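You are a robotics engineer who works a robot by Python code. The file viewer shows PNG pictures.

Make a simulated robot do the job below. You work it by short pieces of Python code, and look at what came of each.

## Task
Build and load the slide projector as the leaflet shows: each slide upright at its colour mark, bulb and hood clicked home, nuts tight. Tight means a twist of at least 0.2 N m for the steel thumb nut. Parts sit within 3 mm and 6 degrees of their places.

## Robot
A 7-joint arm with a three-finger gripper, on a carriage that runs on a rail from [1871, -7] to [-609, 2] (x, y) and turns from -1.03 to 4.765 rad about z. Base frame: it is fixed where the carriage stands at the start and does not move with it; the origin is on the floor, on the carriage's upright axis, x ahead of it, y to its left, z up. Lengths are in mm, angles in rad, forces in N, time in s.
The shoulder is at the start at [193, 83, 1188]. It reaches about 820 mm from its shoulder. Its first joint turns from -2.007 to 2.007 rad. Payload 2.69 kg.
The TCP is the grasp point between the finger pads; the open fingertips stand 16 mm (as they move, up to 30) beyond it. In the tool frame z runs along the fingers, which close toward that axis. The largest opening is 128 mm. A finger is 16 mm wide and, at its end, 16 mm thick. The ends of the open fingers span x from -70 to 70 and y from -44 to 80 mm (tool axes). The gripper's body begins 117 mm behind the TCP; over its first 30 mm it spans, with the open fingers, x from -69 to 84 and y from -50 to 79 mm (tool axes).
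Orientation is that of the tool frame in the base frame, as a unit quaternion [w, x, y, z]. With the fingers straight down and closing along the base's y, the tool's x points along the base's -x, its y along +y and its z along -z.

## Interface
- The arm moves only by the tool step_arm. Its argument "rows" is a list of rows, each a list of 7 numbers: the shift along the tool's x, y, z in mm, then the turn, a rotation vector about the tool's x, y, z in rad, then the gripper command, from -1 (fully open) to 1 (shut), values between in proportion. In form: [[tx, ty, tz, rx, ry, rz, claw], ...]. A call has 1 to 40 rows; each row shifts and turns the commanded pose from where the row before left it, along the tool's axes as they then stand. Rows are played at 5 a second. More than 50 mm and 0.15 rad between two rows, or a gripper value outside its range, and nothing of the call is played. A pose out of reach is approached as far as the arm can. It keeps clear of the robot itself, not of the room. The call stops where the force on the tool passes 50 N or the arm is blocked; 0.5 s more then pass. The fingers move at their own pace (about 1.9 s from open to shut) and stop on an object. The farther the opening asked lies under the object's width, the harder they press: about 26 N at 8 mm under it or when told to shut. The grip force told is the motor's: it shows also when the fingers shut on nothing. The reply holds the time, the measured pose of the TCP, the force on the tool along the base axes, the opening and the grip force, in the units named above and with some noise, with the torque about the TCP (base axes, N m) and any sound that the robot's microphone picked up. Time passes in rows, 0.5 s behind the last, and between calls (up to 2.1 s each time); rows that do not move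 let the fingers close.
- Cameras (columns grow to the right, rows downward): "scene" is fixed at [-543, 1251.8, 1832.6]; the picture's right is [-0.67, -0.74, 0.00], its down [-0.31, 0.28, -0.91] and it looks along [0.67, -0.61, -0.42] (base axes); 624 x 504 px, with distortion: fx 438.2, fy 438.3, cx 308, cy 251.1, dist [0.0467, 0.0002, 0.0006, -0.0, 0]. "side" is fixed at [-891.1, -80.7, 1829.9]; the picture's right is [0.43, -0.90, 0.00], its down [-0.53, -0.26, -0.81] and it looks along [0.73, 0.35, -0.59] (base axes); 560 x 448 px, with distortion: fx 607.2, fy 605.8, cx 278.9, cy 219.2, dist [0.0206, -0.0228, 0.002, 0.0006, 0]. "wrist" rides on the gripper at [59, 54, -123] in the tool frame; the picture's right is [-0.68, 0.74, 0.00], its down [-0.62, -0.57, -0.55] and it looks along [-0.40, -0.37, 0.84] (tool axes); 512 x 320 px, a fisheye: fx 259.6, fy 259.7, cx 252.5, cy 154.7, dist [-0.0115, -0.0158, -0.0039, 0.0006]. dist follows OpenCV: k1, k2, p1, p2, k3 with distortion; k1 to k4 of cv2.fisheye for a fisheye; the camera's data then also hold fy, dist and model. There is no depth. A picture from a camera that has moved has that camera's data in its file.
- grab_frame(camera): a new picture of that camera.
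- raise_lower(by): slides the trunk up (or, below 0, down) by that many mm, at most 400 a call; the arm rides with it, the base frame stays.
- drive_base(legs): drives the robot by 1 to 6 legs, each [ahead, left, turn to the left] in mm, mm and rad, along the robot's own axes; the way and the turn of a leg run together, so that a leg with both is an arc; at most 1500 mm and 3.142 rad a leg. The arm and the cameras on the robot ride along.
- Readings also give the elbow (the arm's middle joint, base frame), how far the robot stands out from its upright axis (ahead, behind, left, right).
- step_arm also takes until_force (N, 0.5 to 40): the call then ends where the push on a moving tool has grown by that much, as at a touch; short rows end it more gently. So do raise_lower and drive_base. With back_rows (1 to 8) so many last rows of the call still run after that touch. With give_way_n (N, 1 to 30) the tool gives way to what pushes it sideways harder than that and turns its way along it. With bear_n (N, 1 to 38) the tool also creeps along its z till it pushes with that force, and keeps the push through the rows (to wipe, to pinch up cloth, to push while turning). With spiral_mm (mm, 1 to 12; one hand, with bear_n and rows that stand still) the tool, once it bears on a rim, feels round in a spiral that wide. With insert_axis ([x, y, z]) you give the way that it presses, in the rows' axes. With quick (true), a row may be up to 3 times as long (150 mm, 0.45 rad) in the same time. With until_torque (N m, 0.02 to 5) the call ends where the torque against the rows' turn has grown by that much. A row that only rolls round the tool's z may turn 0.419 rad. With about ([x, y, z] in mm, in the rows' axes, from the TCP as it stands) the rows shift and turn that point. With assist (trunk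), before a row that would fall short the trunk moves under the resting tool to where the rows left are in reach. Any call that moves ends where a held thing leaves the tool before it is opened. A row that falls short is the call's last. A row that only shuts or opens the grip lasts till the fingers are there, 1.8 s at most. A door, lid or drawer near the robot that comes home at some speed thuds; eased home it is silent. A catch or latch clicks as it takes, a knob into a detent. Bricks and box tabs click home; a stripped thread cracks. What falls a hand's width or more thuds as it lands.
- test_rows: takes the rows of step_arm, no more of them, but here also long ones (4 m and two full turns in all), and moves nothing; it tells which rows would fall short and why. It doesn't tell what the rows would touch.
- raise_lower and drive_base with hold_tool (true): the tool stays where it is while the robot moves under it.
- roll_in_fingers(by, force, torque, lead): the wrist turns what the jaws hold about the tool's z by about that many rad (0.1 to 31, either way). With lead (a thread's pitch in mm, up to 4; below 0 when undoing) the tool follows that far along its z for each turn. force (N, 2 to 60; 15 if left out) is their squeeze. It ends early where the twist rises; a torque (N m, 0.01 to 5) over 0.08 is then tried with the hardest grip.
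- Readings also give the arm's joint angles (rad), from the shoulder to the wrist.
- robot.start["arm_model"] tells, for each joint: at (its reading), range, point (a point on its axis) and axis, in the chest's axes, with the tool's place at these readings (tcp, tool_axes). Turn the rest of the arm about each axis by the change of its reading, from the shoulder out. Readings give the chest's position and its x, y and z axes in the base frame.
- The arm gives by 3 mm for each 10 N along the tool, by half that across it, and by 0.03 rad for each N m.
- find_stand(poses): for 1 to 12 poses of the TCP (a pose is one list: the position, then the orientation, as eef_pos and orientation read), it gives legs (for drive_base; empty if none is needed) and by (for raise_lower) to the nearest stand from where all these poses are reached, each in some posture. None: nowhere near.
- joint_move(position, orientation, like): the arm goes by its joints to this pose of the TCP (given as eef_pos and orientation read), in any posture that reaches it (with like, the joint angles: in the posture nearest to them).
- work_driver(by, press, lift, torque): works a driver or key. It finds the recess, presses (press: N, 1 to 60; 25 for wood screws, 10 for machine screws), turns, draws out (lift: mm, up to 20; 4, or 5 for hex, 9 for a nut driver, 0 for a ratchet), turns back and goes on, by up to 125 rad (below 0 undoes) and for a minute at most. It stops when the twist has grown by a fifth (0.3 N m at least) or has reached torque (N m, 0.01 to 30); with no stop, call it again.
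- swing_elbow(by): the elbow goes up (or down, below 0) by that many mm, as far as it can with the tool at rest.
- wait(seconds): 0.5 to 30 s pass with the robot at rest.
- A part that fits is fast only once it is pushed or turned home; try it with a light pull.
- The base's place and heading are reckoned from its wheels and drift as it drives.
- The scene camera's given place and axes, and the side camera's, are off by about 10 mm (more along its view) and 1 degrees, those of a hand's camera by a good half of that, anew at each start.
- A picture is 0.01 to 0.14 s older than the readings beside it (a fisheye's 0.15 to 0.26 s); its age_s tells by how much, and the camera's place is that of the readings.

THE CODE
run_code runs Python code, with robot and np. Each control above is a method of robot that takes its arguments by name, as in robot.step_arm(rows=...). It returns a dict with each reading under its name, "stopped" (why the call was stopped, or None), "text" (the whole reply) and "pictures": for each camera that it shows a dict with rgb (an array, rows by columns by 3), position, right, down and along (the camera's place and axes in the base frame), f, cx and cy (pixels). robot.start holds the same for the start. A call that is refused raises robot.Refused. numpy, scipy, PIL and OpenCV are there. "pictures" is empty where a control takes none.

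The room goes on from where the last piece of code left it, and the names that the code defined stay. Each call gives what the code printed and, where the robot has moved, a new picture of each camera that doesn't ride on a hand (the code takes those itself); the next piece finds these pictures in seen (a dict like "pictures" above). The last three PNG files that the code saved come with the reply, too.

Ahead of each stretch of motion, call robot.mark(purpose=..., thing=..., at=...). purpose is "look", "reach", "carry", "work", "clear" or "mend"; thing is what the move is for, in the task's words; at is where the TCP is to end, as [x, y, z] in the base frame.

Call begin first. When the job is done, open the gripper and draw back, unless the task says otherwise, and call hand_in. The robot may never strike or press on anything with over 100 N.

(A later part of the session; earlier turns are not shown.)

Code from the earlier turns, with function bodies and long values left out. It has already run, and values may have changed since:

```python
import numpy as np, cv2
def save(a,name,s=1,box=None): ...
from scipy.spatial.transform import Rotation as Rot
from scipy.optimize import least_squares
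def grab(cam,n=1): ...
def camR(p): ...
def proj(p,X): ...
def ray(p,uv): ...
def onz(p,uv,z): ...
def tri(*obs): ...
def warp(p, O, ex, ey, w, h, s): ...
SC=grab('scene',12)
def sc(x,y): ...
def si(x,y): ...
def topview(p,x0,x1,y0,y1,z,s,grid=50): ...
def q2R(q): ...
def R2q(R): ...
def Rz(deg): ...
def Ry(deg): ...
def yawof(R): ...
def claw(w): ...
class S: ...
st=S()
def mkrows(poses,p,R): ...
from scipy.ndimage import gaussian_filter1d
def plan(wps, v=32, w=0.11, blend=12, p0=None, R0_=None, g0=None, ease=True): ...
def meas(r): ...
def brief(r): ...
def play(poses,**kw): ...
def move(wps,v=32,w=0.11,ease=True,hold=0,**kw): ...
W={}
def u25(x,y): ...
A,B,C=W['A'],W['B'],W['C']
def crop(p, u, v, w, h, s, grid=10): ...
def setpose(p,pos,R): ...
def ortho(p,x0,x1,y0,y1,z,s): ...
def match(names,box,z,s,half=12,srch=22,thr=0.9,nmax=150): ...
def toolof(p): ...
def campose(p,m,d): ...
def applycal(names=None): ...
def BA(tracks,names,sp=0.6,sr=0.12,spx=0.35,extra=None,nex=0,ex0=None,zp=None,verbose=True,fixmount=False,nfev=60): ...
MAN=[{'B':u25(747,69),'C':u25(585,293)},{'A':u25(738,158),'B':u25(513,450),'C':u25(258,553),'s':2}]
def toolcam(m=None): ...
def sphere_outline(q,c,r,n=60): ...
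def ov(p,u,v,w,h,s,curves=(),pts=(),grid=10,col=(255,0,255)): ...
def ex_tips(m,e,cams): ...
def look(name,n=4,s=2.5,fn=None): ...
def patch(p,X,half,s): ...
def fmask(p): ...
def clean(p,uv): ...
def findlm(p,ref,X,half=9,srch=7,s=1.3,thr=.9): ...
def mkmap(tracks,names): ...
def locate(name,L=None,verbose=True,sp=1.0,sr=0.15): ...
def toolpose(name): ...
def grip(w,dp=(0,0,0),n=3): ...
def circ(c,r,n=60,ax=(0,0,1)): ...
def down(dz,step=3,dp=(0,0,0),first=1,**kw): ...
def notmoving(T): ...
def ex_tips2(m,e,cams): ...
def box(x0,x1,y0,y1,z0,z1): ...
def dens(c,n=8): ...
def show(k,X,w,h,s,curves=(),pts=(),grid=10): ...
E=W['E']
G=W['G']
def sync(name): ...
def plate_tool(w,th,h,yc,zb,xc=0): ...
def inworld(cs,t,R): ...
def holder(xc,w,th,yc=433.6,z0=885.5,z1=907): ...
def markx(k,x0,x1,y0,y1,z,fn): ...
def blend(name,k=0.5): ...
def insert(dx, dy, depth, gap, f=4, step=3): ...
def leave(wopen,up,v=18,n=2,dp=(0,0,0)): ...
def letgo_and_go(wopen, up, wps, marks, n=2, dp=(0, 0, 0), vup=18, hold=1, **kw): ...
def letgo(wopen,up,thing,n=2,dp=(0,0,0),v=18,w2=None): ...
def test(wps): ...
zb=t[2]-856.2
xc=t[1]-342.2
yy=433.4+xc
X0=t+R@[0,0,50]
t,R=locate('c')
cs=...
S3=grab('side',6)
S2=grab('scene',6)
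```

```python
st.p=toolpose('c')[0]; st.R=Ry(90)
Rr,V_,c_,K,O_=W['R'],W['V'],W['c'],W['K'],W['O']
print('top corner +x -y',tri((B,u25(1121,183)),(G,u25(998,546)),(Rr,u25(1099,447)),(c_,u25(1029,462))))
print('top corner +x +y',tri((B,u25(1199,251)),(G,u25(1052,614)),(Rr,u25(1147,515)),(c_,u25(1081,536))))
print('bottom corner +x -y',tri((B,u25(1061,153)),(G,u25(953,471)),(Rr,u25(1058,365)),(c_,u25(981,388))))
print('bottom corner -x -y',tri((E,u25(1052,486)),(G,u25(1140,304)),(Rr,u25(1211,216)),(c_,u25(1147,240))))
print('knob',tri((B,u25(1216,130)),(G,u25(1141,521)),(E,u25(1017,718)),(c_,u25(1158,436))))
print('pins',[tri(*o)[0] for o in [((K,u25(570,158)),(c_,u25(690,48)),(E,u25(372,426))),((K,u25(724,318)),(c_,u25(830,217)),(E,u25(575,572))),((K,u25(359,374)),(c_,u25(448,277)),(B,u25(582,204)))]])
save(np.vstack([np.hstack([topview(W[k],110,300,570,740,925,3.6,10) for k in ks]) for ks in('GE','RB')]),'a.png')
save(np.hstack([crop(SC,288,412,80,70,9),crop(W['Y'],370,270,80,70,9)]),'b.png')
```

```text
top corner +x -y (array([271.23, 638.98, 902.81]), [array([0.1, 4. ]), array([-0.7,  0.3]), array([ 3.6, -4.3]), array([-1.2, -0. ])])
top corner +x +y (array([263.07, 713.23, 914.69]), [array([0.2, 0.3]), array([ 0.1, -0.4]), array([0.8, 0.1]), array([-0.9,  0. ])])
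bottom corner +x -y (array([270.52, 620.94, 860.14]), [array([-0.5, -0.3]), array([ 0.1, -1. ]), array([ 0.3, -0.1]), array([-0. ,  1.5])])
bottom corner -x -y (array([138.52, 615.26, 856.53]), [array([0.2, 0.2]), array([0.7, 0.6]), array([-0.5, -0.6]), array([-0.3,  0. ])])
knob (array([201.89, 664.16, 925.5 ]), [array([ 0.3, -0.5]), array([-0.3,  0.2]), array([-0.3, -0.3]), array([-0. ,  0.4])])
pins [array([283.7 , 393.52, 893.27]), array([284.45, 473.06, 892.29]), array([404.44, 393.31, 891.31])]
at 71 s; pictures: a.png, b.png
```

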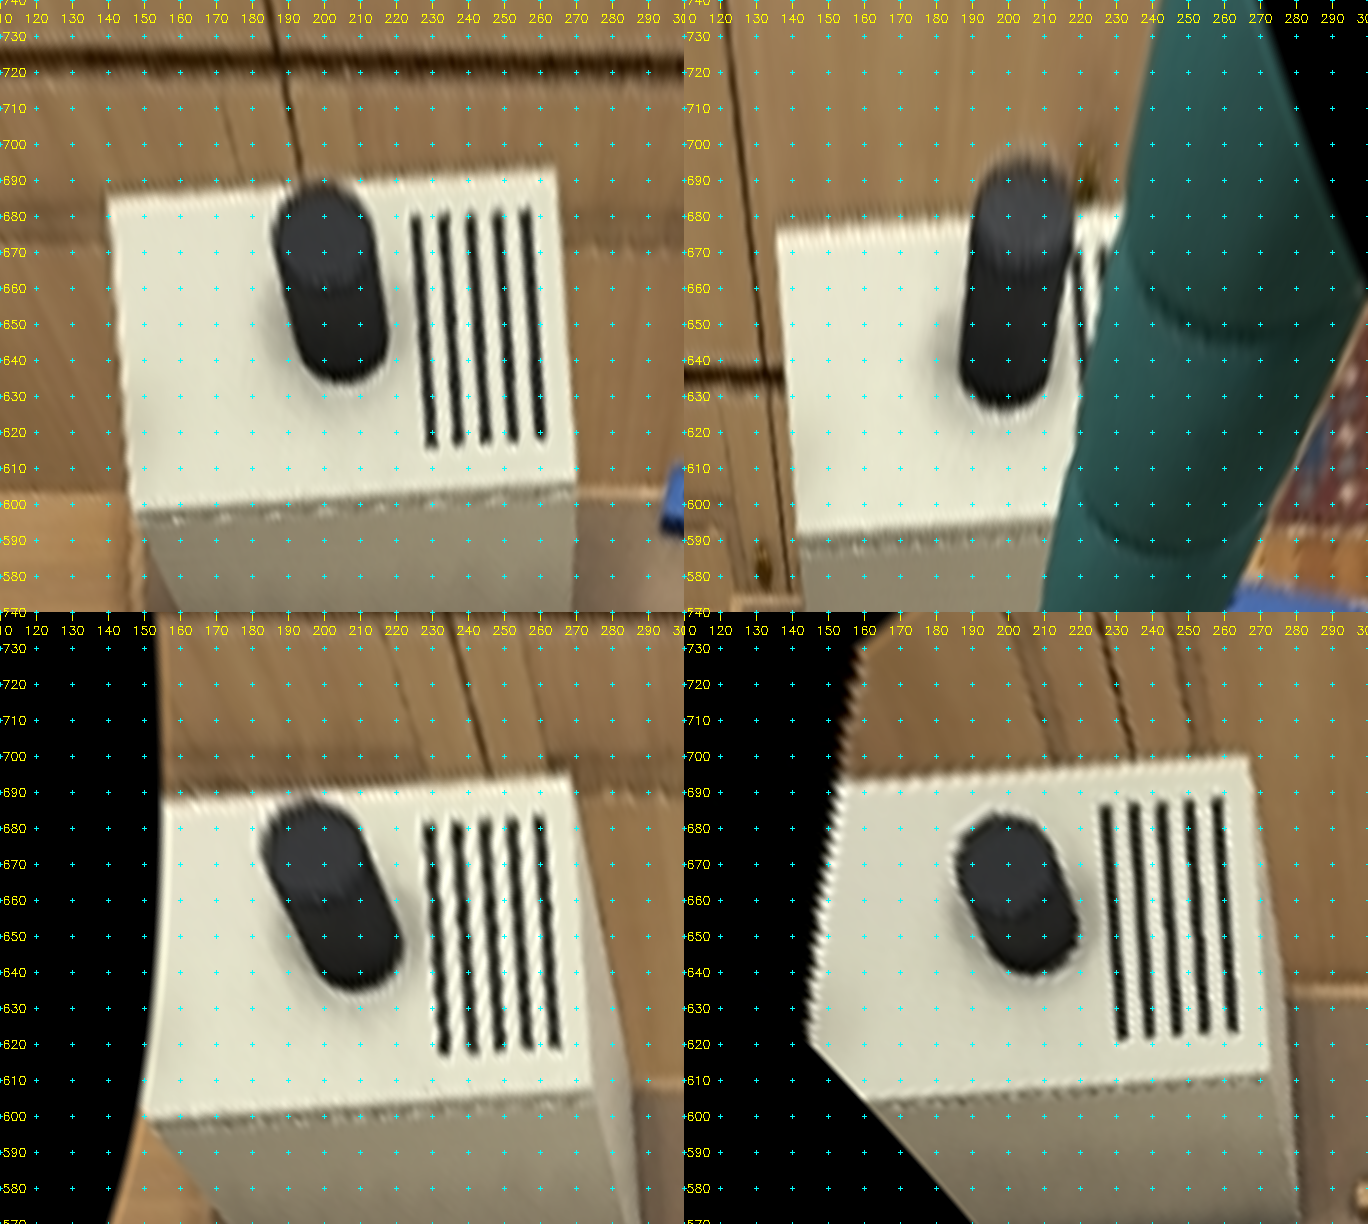

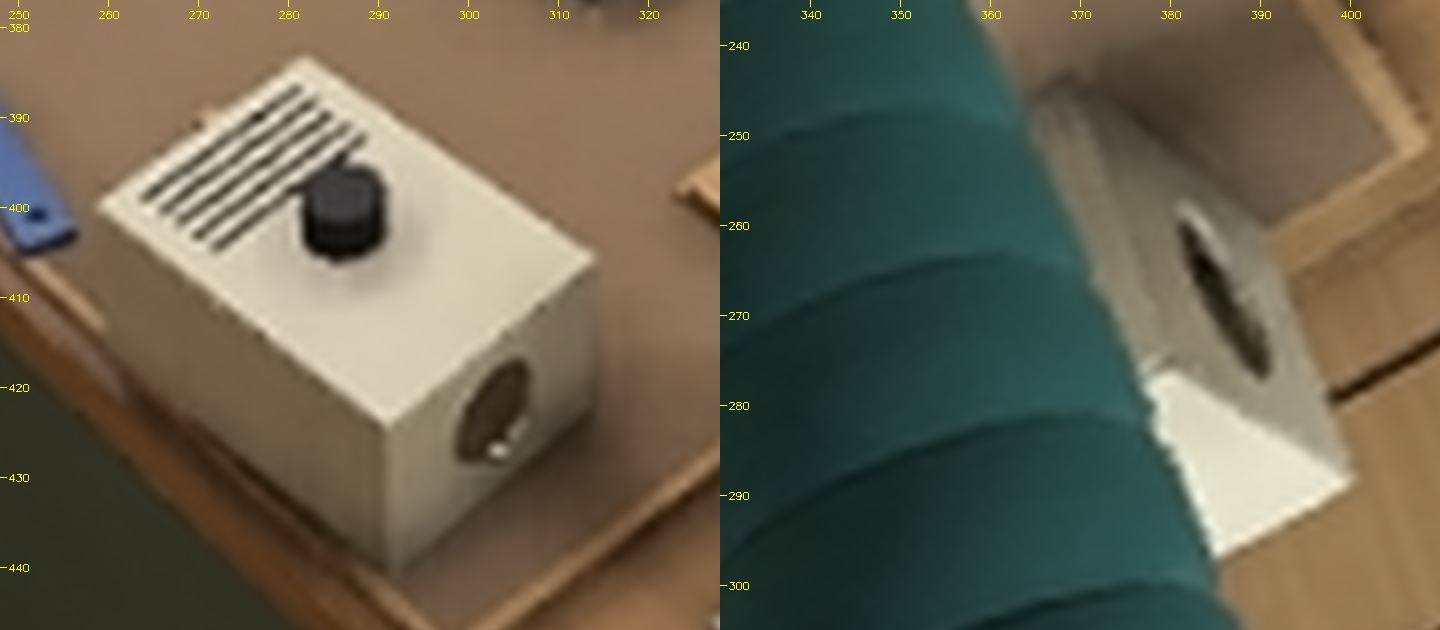

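```python
test([([250,590,1005],Ry(122)),([202,664,975],Ry(135)),([202,664,946],Ry(135)),([202,664,1030],Ry(135)),([270,560,1060],Ry(45)),([344,433.5,1050],Ry(-48.3)),([344,433.5,975],Ry(-48.3))])
robot.mark(purpose='reach',thing='hood',at=[202,664,946])
r=move([([255,580,1005],Ry(120),claw(60))],hold=1)
p=look('d',fn='a.png'); t,R=locate('d')
r=move([([202,664,990],Ry(135),claw(60)),([202,664,972],Ry(135),claw(60),16)],hold=1)
p=look('e',fn='b.png'); t,R=locate('e')
```

```text
would fall short: row 4 (row 4: the arm is stretched; short by 31.0 mm and 0.0 rad; another posture of the arm reaches the last pose; with assist the robot looks for a place from which the rows are in reach)
t 72.8 p [ 254.8  579.9 1005.1] err [-0.2 -0.1  0.1] yaw 120.0 rerr(deg) [-0.02 -0.26 -0.  ] F [-0.6, -0.1, -0.5] T [-0.02, 0.0, -0.02] w 59.6 gf 0.0 | stopped: None
   >> joints allow a turn about the tool's z of: [4.189, -1.92]
locate d 32 med px 0.21 d [ 0.96 -0.47  0.3   0.11  0.08 -0.13] sd [0.23 0.36 0.49] 
   TCP [ 256.27  579.31 1005.14] -cmd [ 1.27 -0.69  0.14] rot-cmd [ 0.17 -0.16 -0.23]
t 74.8 p [200.4 665.3 972.7] err [-1.6  1.3  0.7] yaw 135.0 rerr(deg) [ 0.11 -0.04 -0.03] F [0.4, 0.9, 0.8] T [-0.04, 0.03, -0.01] w 59.6 gf 0.0 | stopped: None
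   >> joints allow a turn about the tool's z of: [4.538, -1.396]
locate e 5 med px 0.10 d [ 0.05 -0.98 -0.12 -0.07 -0.04 -0.04] sd [0.47 0.53 0.67] 
   TCP [201.61 665.51 972.16] -cmd [-0.39  1.51  0.16] rot-cmd [ 0.07 -0.11  0.01]
at 75 s; pictures: scene, side, a.png, b.png
```

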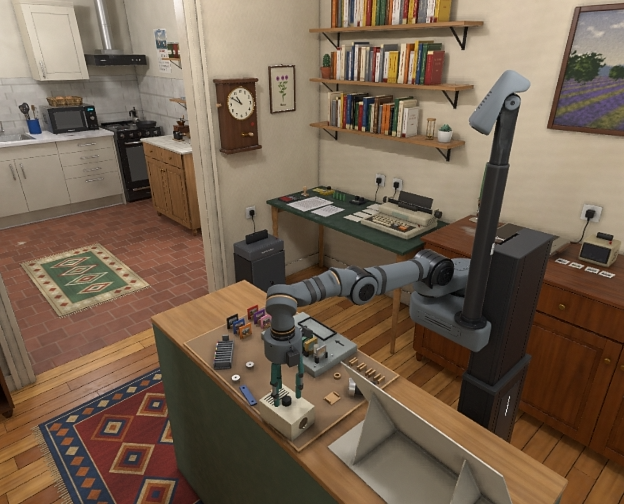

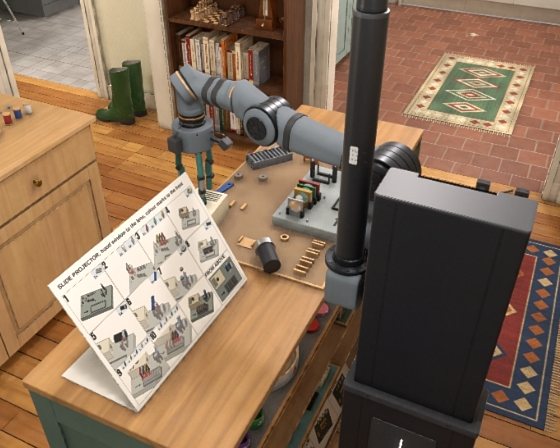

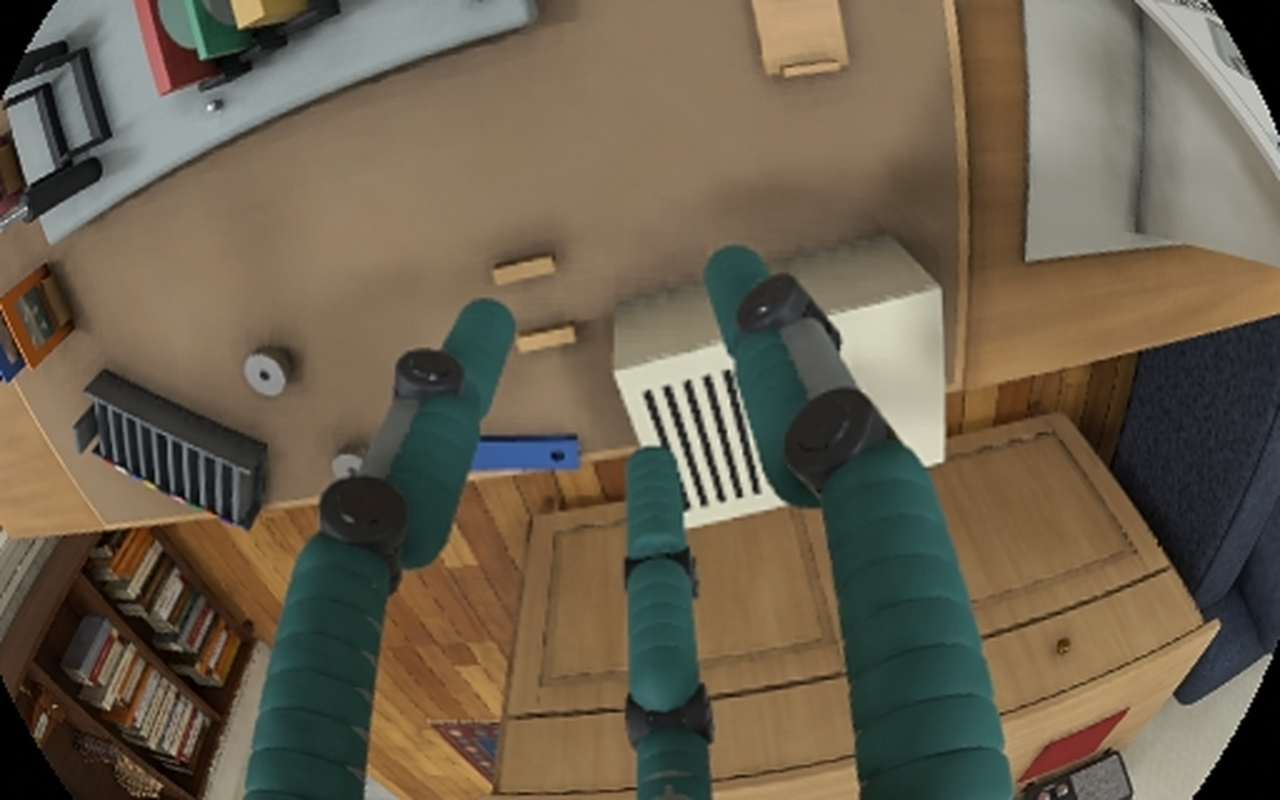

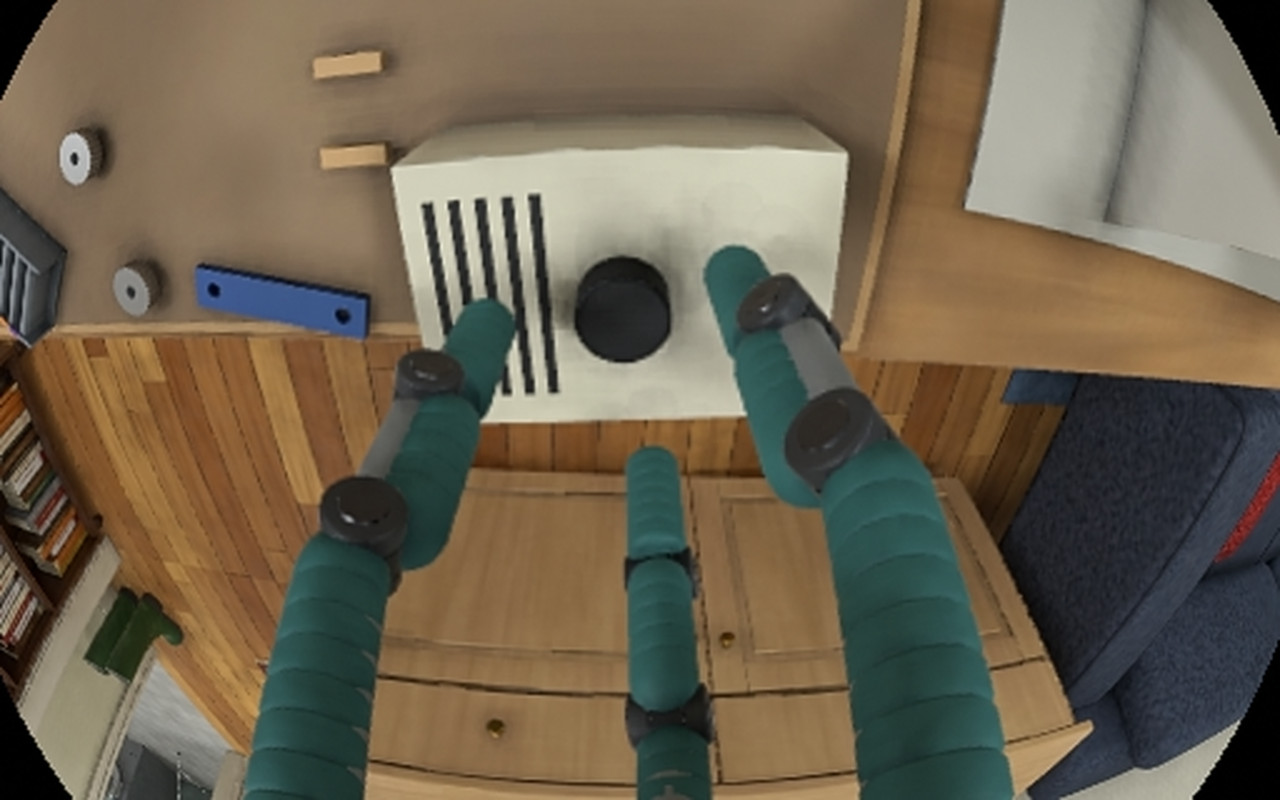

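```python
names=['s0','A','B','C','D','E','G','I','K','R','T','c','d','e']
def notmoving(T,zones):
    out=[]
    for t in T:
        ks=[k for k in t if k in W]; X=tri(*[(W[k],t[k]) for k in ks])[0]; X2=onz(W[ks[0]],t[ks[0]],880)[0]
        if any(z[0]<x[0]<z[1] and z[2]<x[1]<z[3] for z in zones for x in (X2,)): continue
        out.append(t)
    return out
ZON=[(60,175,375,490),(205,250,412,456),(300,345,415,460),(100,260,300,380)]
T1=notmoving(match(names,(0,900,230,760),875,1.3,half=9,srch=14,thr=.92),ZON)
T1+=notmoving(match(['B','G','K','R','c','d','e'],(100,320,590,740),914,1.3,half=9,srch=8,thr=.9),ZON)
T2=match(names,(-300,2000,-700,1800),0,0.17,half=9,srch=6,thr=.88)
for t in T2: t['z']=(3,12)
def prune(T,names,lim=0.8):
    out=[]
    for t in T:
        t=dict(t)
        while True:
            ks=[k for k in t if k in names]
            if len(ks)<2: break
            X,e=tri(*[(W[k],t[k]) for k in ks]); e=np.linalg.norm(e,axis=1)
            if e.max()<lim or 'z' in t: out.append(t); break
            del t[ks[int(e.argmax())]]
    return out
import time; t0=time.time()
X,e=BA(T1+T2+MAN,names,extra=ex_tips2,nex=4,ex0=[72,9,32.7,22],sp=0.8,sr=0.12,nfev=12)
T1=prune(T1,names)
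X,e=BA(T1+T2+MAN,names,extra=ex_tips2,nex=4,ex0=e,sp=0.8,sr=0.12,nfev=12); print(e,X[-2:],time.time()-t0)
MAP=mkmap(T1+T2,names); print(len(MAP))
print(toolpose('e')[0])
d_,e_=W['d'],W['e']
print('top +x -y',tri((e_,u25(391,168)),(d_,u25(614,372)),(B,u25(1121,183)),(G,u25(998,546)),(c_,u25(1029,462))))
print('top -x -y',tri((e_,u25(848,152)),(d_,u25(941,287)),(G,u25(1232,386))))
print('knob',tri((B,u25(1216,130)),(G,u25(1141,521)),(E,u25(1017,718)),(c_,u25(1158,436)),(e_,u25(622,317))))
save(topview(e_,120,290,600,730,914.5,7,10),'a.png')
```

```text
it 9 mount [ 5.02  6.31  0.55 -0.38 -0.41  0.18] sd [0.42 0.41 1.33 0.06 0.06 0.09]
   s0 [ 0.95 -0.2   0.29 -0.03  0.01  0.02] 122 median px 0.14
   A [-0.27 -0.91 -0.24 -0.21 -0.03 -0.23] 168 median px 0.11
   B [ 0.06  0.38  0.85  0.27 -0.12 -0.04] 240 median px 0.15
   C [ 0.34 -0.46 -0.15 -0.02  0.08 -0.31] 252 median px 0.11
   D [ 0.33  0.06 -0.57 -0.02  0.05  0.12] 184 median px 0.11
   E [ 0.91  0.16 -0.12 -0.05 -0.02  0.06] 97 median px 0.10
   G [-0.23  0.79  0.03 -0.04  0.03  0.07] 295 median px 0.09
   I [-0.99  0.76 -1.78 -0.1  -0.03  0.05] 204 median px 0.09
   K [-1.66  0.65  1.03 -0.06  0.1   0.1 ] 312 median px 0.10
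   R [-0.52  0.3  -0.38  0.1   0.04  0.07] 229 median px 0.12
   T [ 0.8  -0.22  0.37 -0.01  0.01 -0.02] 209 median px 0.10
   c [-0.31 -0.23  0.45  0.05 -0.1   0.18] 264 median px 0.09
   d [ 1.01 -0.11 -0.02  0.1   0.08 -0.09] 99 median px 0.14
   e [-0.4  -0.94  0.26 -0.06 -0.02  0.03] 61 median px 0.06
it 11 mount [ 5.06  6.36  0.51 -0.37 -0.41  0.18] sd [0.42 0.41 1.33 0.06 0.06 0.09]
   s0 [ 0.83 -0.13  0.2  -0.03 -0.    0.02] 118 median px 0.14
   A [-0.21 -0.92 -0.14 -0.21 -0.02 -0.23] 146 median px 0.10
   B [ 0.13  0.35  0.86  0.27 -0.12 -0.04] 212 median px 0.13
   C [ 0.31 -0.47 -0.16 -0.02  0.08 -0.31] 230 median px 0.09
   D [ 0.31  0.07 -0.58 -0.02  0.05  0.12] 173 median px 0.10
   E [ 0.92  0.17 -0.13 -0.07 -0.02  0.07] 75 median px 0.08
   G [-0.23  0.79  0.04 -0.04  0.03  0.07] 271 median px 0.08
   I [-0.99  0.71 -1.81 -0.11 -0.02  0.05] 193 median px 0.08
   K [-1.64  0.64  1.02 -0.06  0.1   0.1 ] 296 median px 0.09
   R [-0.5   0.3  -0.36  0.1   0.04  0.07] 214 median px 0.11
   T [ 0.82 -0.27  0.31 -0.01  0.01 -0.01] 198 median px 0.09
   c [-0.3  -0.25  0.48  0.05 -0.09  0.18] 242 median px 0.09
   d [ 0.96 -0.01 -0.14  0.08  0.05 -0.1 ] 81 median px 0.12
   e [-0.38 -0.95  0.44 -0.03  0.02  0.03] 48 median px 0.07
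[70.92  9.28 32.56 22.33] [[320.09 433.26 898.3 ]
 [494.01 398.3  958.35]] 21.38805651664734
383
[201.17 665.54 972.72]
top +x -y (array([269.78, 621.09, 917.4 ]), [array([0.2, 0.1]), array([0.1, 0.3]), array([-0.6,  0.1]), array([0.1, 1.4]), array([ 0.3, -1.3])])
top -x -y (array([144.6 , 605.28, 935.49]), [array([ 2.2, -4.1]), array([2.6, 3.8]), array([-2.7,  0.3])])
knob (array([201.55, 663.52, 926.83]), [array([ 0.3, -0.4]), array([-0.3,  0.2]), array([-0.2, -0.4]), array([-0. ,  0.4]), array([ 0.1, -0.1])])
at 75 s; pictures: a.png
```

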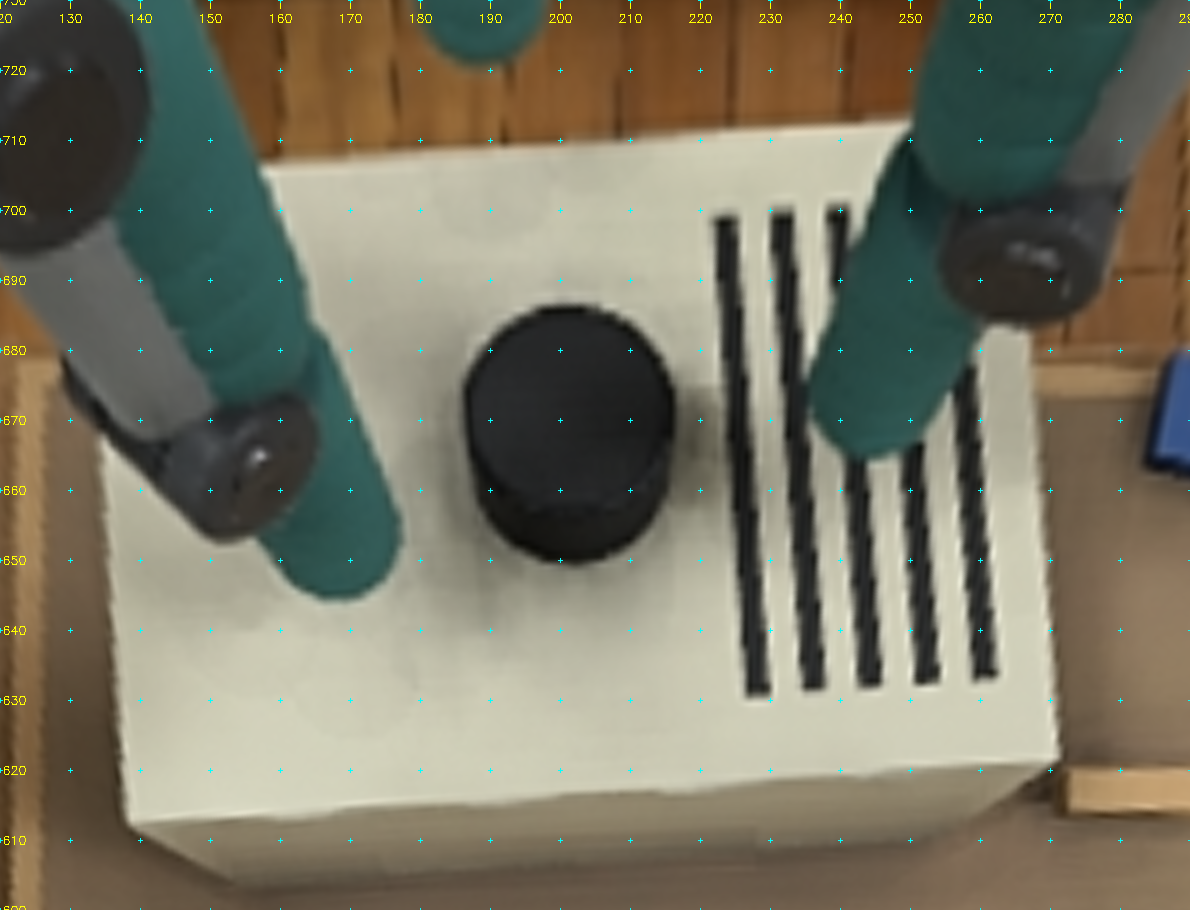

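```python
from scipy.ndimage import map_coordinates
def edgefind(p,uv,nrm,srch=2.5,gmin=5,mask=True):
    ts=np.arange(-srch-1,srch+1.01,0.25); P_=uv[:,None,:]+ts[None,:,None]*nrm[:,None,:]; tg=np.stack([-nrm[:,1],nrm[:,0]],1)
    f=p['f32']; prof=0
    for o in(-1,0,1):
        Q=P_+o*tg[:,None,:]; prof=prof+np.stack([map_coordinates(f[...,c],[Q[...,1],Q[...,0]],order=1,mode='nearest') for c in range(3)],-1)/3
    g=np.linalg.norm(gaussian_filter1d(prof,2.2,axis=1,order=1),axis=2)*4
    gw=g*np.exp(-(ts/(2*srch))**2)[None]; i=gw[:,4:-4].argmax(1)+4; n=np.arange(len(uv)); a,b,c=g[n,i-1],g[n,i],g[n,i+1]
    off=ts[i]+0.25*np.clip(0.5*(a-c)/np.minimum(a-2*b+c,-1e-6),-1,1)
    ok=(b>gmin)&(b>=a*.999)&(b>=c*.999)&(uv[:,0]>3)&(uv[:,0]<f.shape[1]-4)&(uv[:,1]>3)&(uv[:,1]<f.shape[0]-4)
    if mask and p['model']=='fisheye': ok&=map_coordinates(fmask(p),[uv[:,1],uv[:,0]],order=0,mode='nearest')==0
    return off,ok
def edgefit(model,x0,views,sig,srchs=(4,2.5,1.5,1.5),gmin=5,mask=True,verbose=True):
    # model(x,view) -> list of point chains; sig: prior sd of each parameter
    x=np.array(x0,float); x0=x.copy(); sig=np.array(sig,float)
    for srch in srchs:
        data=[]
        for k in views:
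            p=W[k]; cs=[proj(p,c) for c in model(x,k)]
            if not cs: continue
            uv=np.concatenate(cs); tg=np.concatenate([np.gradient(c,axis=0) for c in cs]); tg/=np.linalg.norm(tg,axis=1)[:,None]+1e-9
            nrm=np.stack([tg[:,1],-tg[:,0]],1); off,ok=edgefind(p,uv,nrm,srch,gmin,mask); data.append((k,uv+off[:,None]*nrm,nrm,ok))
        def f(x,raw=False):
            e=np.concatenate([((proj(W[k],np.concatenate(model(x,k)))-u)*n).sum(1)[ok] for k,u,n,ok in data])
            if raw: return e
            e=e/0.4; return np.concatenate([np.sign(e)*np.sqrt(2*np.log1p(e*e/2))*0.6,(x-x0)/sig])
        o=least_squares(f,x,x_scale=np.minimum(sig,1)); x=o.x
    e=f(x,True)
    if verbose: print('fit',x,'n',len(e),'med %.2f'%np.median(abs(e)),'\n  sd',np.sqrt(np.diag(np.linalg.inv(o.jac.T@o.jac))))
    return x
def seg(a,b,n=20,m=0.06): return np.linspace(0,1,n)[:,None]*(1-2*m)*(np.array(b,float)-a)+np.array(a,float)+m*(np.array(b,float)-a)
def pose(x): return np.array(x[:3]),Rot.from_euler('zxy',[x[3],x[4],x[5]],degrees=True).as_matrix() if False else Rot.from_rotvec([x[4],x[5],0],degrees=True).as_matrix()@Rz(x[3])
def boxedges(L,Wd,H,cam,bottom=True,n=20):
    # edges of a box (origin: top centre) seen from cam (box frame)
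    E=[]; c=lambda i,j,k:np.array([i*L/2,j*Wd/2,-k*H])
    vx={i:i*cam[0]>L/2 for i in(-1,1)}; vy={j:j*cam[1]>Wd/2 for j in(-1,1)}
    for j in(-1,1):
        E.append(seg(c(-1,j,0),c(1,j,0),n))
        if vy[j] and bottom: E.append(seg(c(-1,j,1),c(1,j,1),n))
    for i in(-1,1):
        E.append(seg(c(i,-1,0),c(i,1,0),n))
        if vx[i] and bottom: E.append(seg(c(i,-1,1),c(i,1,1),n))
        for j in(-1,1):
            if vx[i] or vy[j]: E.append(seg(c(i,j,0),c(i,j,1),n//2))
    return E
hx0=[202,663.5,916,3.5,0,0,131,93,59]
def hoodm(x,k):
    t,R=pose(x); t0,R0_=pose(hx0)
    return inworld(boxedges(x[6],x[7],x[8],R0_.T@(W[k]['position']-t0)),t,R)
hx=edgefit(hoodm,hx0,['B','G','K','R','c','d','e','T','I'],[3,3,3,2,2,2,3,3,3])
save(np.vstack([np.hstack([show(k,hx[:3]-[0,0,20],w,h,s,hoodm(hx,k),grid=0) for k,w,h,s in(('e',220,160,3),('d',220,160,3))]),np.hstack([show(k,hx[:3]-[0,0,20],132,132,5,hoodm(hx,k),grid=0) for k in 'cG'])]),'a.png')
```

```text
fit [201.49 662.06 916.67   4.01   0.16   0.02 131.94  91.63  60.32] n 855 med 0.09 
  sd [0.06 0.15 0.12 0.08 0.11 0.09 0.1  0.24 0.16]
at 75 s; pictures: a.png
```

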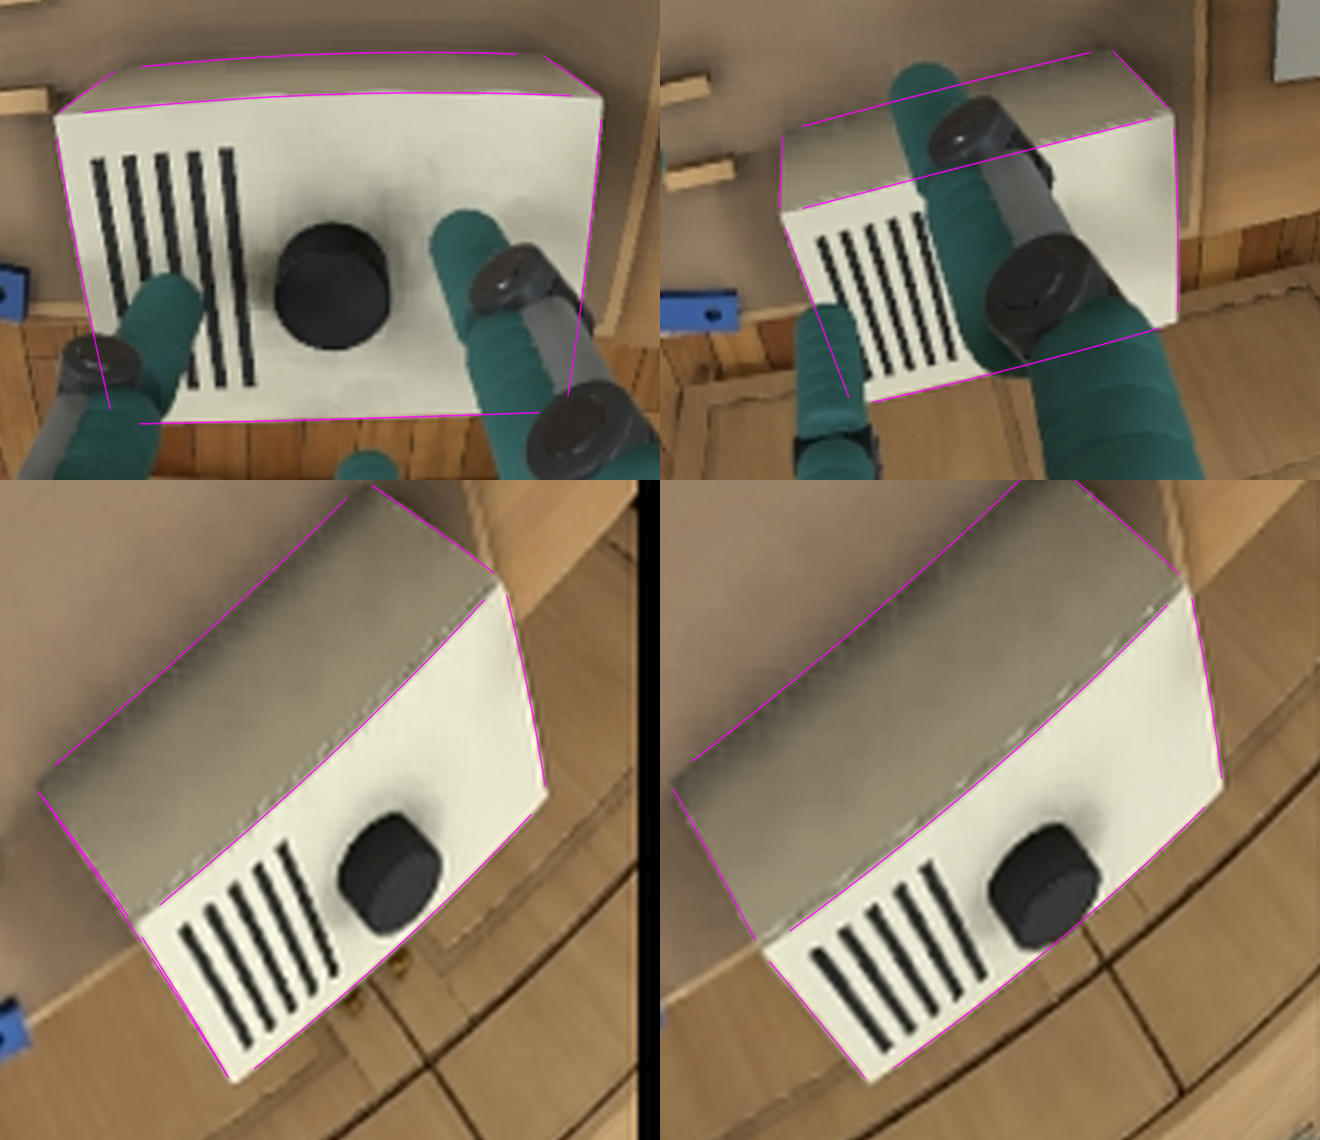

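```python
t,R=toolpose('e'); st.p=st.p+0.7*(t-st.p)
P0=np.array([200.9,661.9,0])
r=play([(P0+[0,0,z],st.R,claw(42)) for z in (966,960,955,951,949,947,945,943)],until_force=2.5)
r=play([(st.p,st.R,st.g)])
p=look('f',fn='a.png'); t,R=locate('f')
```

```text
t 77.1 p [201.7 661.  947.7] err [ 0.8 -0.9  4.7] yaw 135.0 rerr(deg) [ 0.11 -0.04 -0.03] F [0.0, -0.5, 0.6] T [-0.02, 0.03, 0.01] w 41.7 gf 0.0 | stopped: stopped in row 8: the force on the tool changed by as much as was asked; the commanded pose now lies on the row's line, as far along as the tool got
   >> joints allow a turn about the tool's z of: [4.538, -1.571]
   >> stopped in row 8: the force on the tool changed by as much as was asked; the commanded pose now lies on the row's line, as far along as the tool got
t 77.3 p [201.7 661.1 947.6] err [ 0.   0.1 -0.1] yaw 135.0 rerr(deg) [0. 0. 0.] F [-0.2, -0.2, -0.3] T [-0.02, -0.01, 0.0] w 41.7 gf 0.0 | stopped: None
   >> mean force: [-0.09, -0.19, 0.77]
   >> joints allow a turn about the tool's z of: [4.538, -1.571]
locate f 39 med px 0.22 d [ 2.41  0.34 -0.27 -0.08  0.02  0.1 ] sd [0.08 0.1  0.15] 
   TCP [202.7  661.76 946.9 ] -cmd [ 1.    0.76 -0.8 ] rot-cmd [-0.13 -0.05  0.07]
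at 77 s; pictures: scene, side, a.png
```

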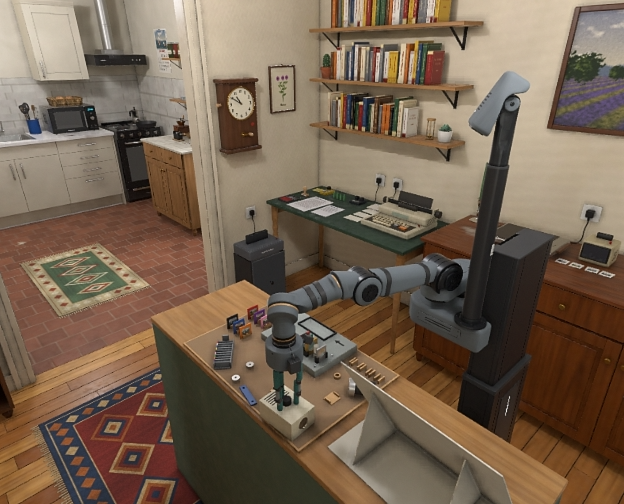

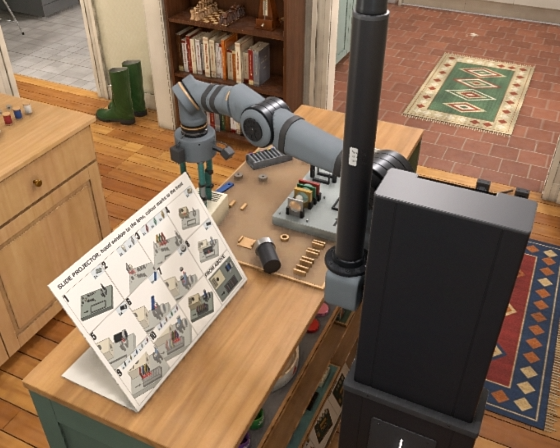

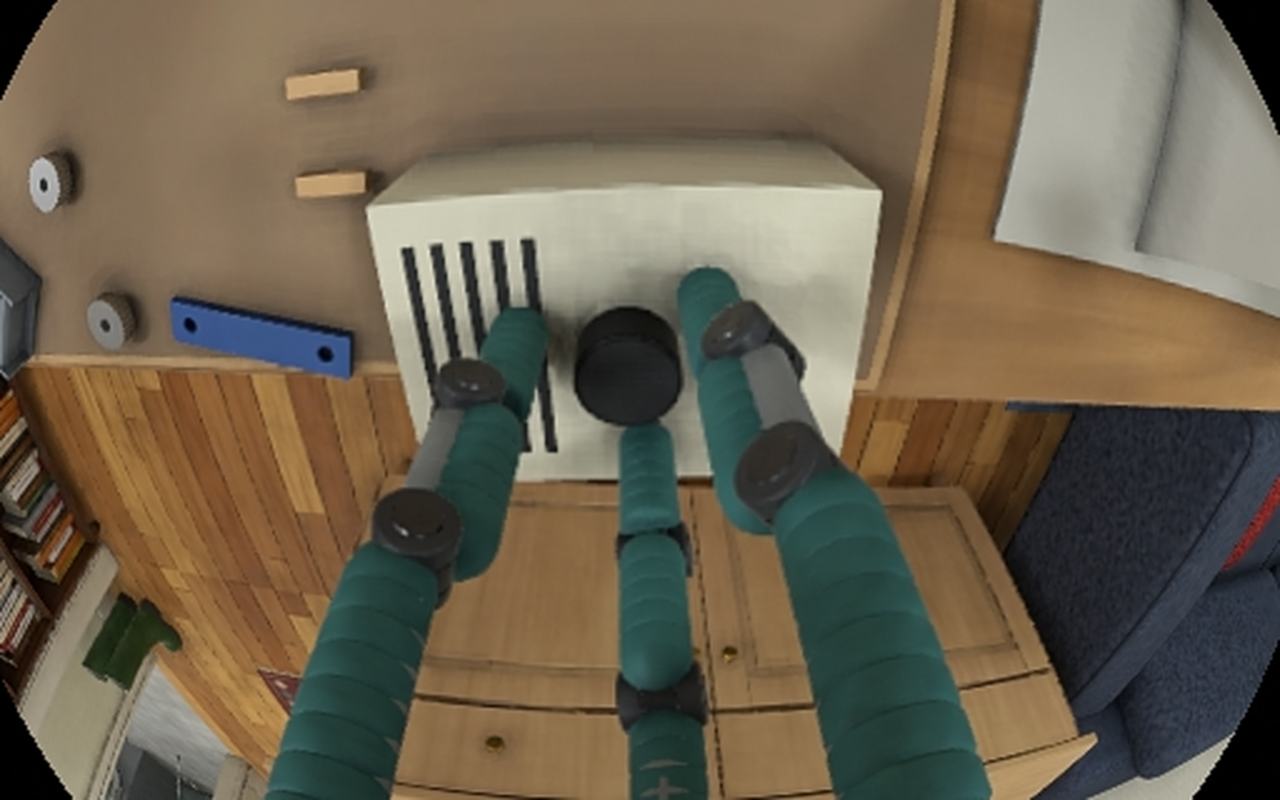

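```python
st.p=toolpose('f')[0]; st.R=Ry(135)
r=grip(0,(-1.6,0.1,0.8))
p=look('g',fn='a.png'); t,R=locate('g')
for k in ['F','H','J','L','M','N','O','P','Q','S','U','V','X','Y','Z','a','b']: locate(k,verbose=False)
# base top outline and magazine frame
def rect(cx,cy,L,Wd,z,yaw,n=24,m=0.08):
    c=[np.array([i*L/2,j*Wd/2,0]) for i,j in((-1,-1),(1,-1),(1,1),(-1,1))]
    return inworld([seg(c[i],c[(i+1)%4],n,m) for i in range(4)],np.array([cx,cy,z]),Rz(yaw))
save(np.vstack([topview(W[k],260,570,280,500,886.8,3,10) for k in 'BR']),'b.png')
ims=[]
for k in ('B','C','K','c'):
    ims.append(np.hstack([show(k,[x,y,890],24,24,12,[circ([x,y,886.8],2.5,16),circ([x,y,893.5],2.5,16)],grid=0) for x,y in((284,393.2),(284,473.2),(404,393.2),(404,473.2))]))
ims.append(np.hstack([show(k,[x,y,890],24,24,12,[circ([x,y,886.8],2.5,16),circ([x,y,893.5],2.5,16)],grid=0) for k,x,y in(('E',284,393.2),('E',284,473.2),('R',404,393.2),('d',404,473.2))]))
save(np.vstack(ims),'c.png')
```

```text
t 78.0 p [198.  660.8 948.1] err [-3.1  -1.06  0.4 ] yaw 135.1 rerr(deg) [0.   0.   0.08] F [-0.1, -1.6, 1.8] T [-0.03, -0.07, -0.05] w 28.2 gf 17.9 | stopped: None
   >> mean force: [-0.09, -0.57, 1.09]
   >> joints allow a turn about the tool's z of: [4.538, -1.571]
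locate g 42 med px 0.37 d [ 2.92  0.93 -0.4   0.07  0.15  0.04] sd [0.09 0.1  0.15] 
   TCP [201.59 660.63 948.16] -cmd [ 0.49 -1.23  0.47] rot-cmd [0.11 0.09 0.12]
at 78 s; pictures: scene, side, a.png, b.png, c.png
```

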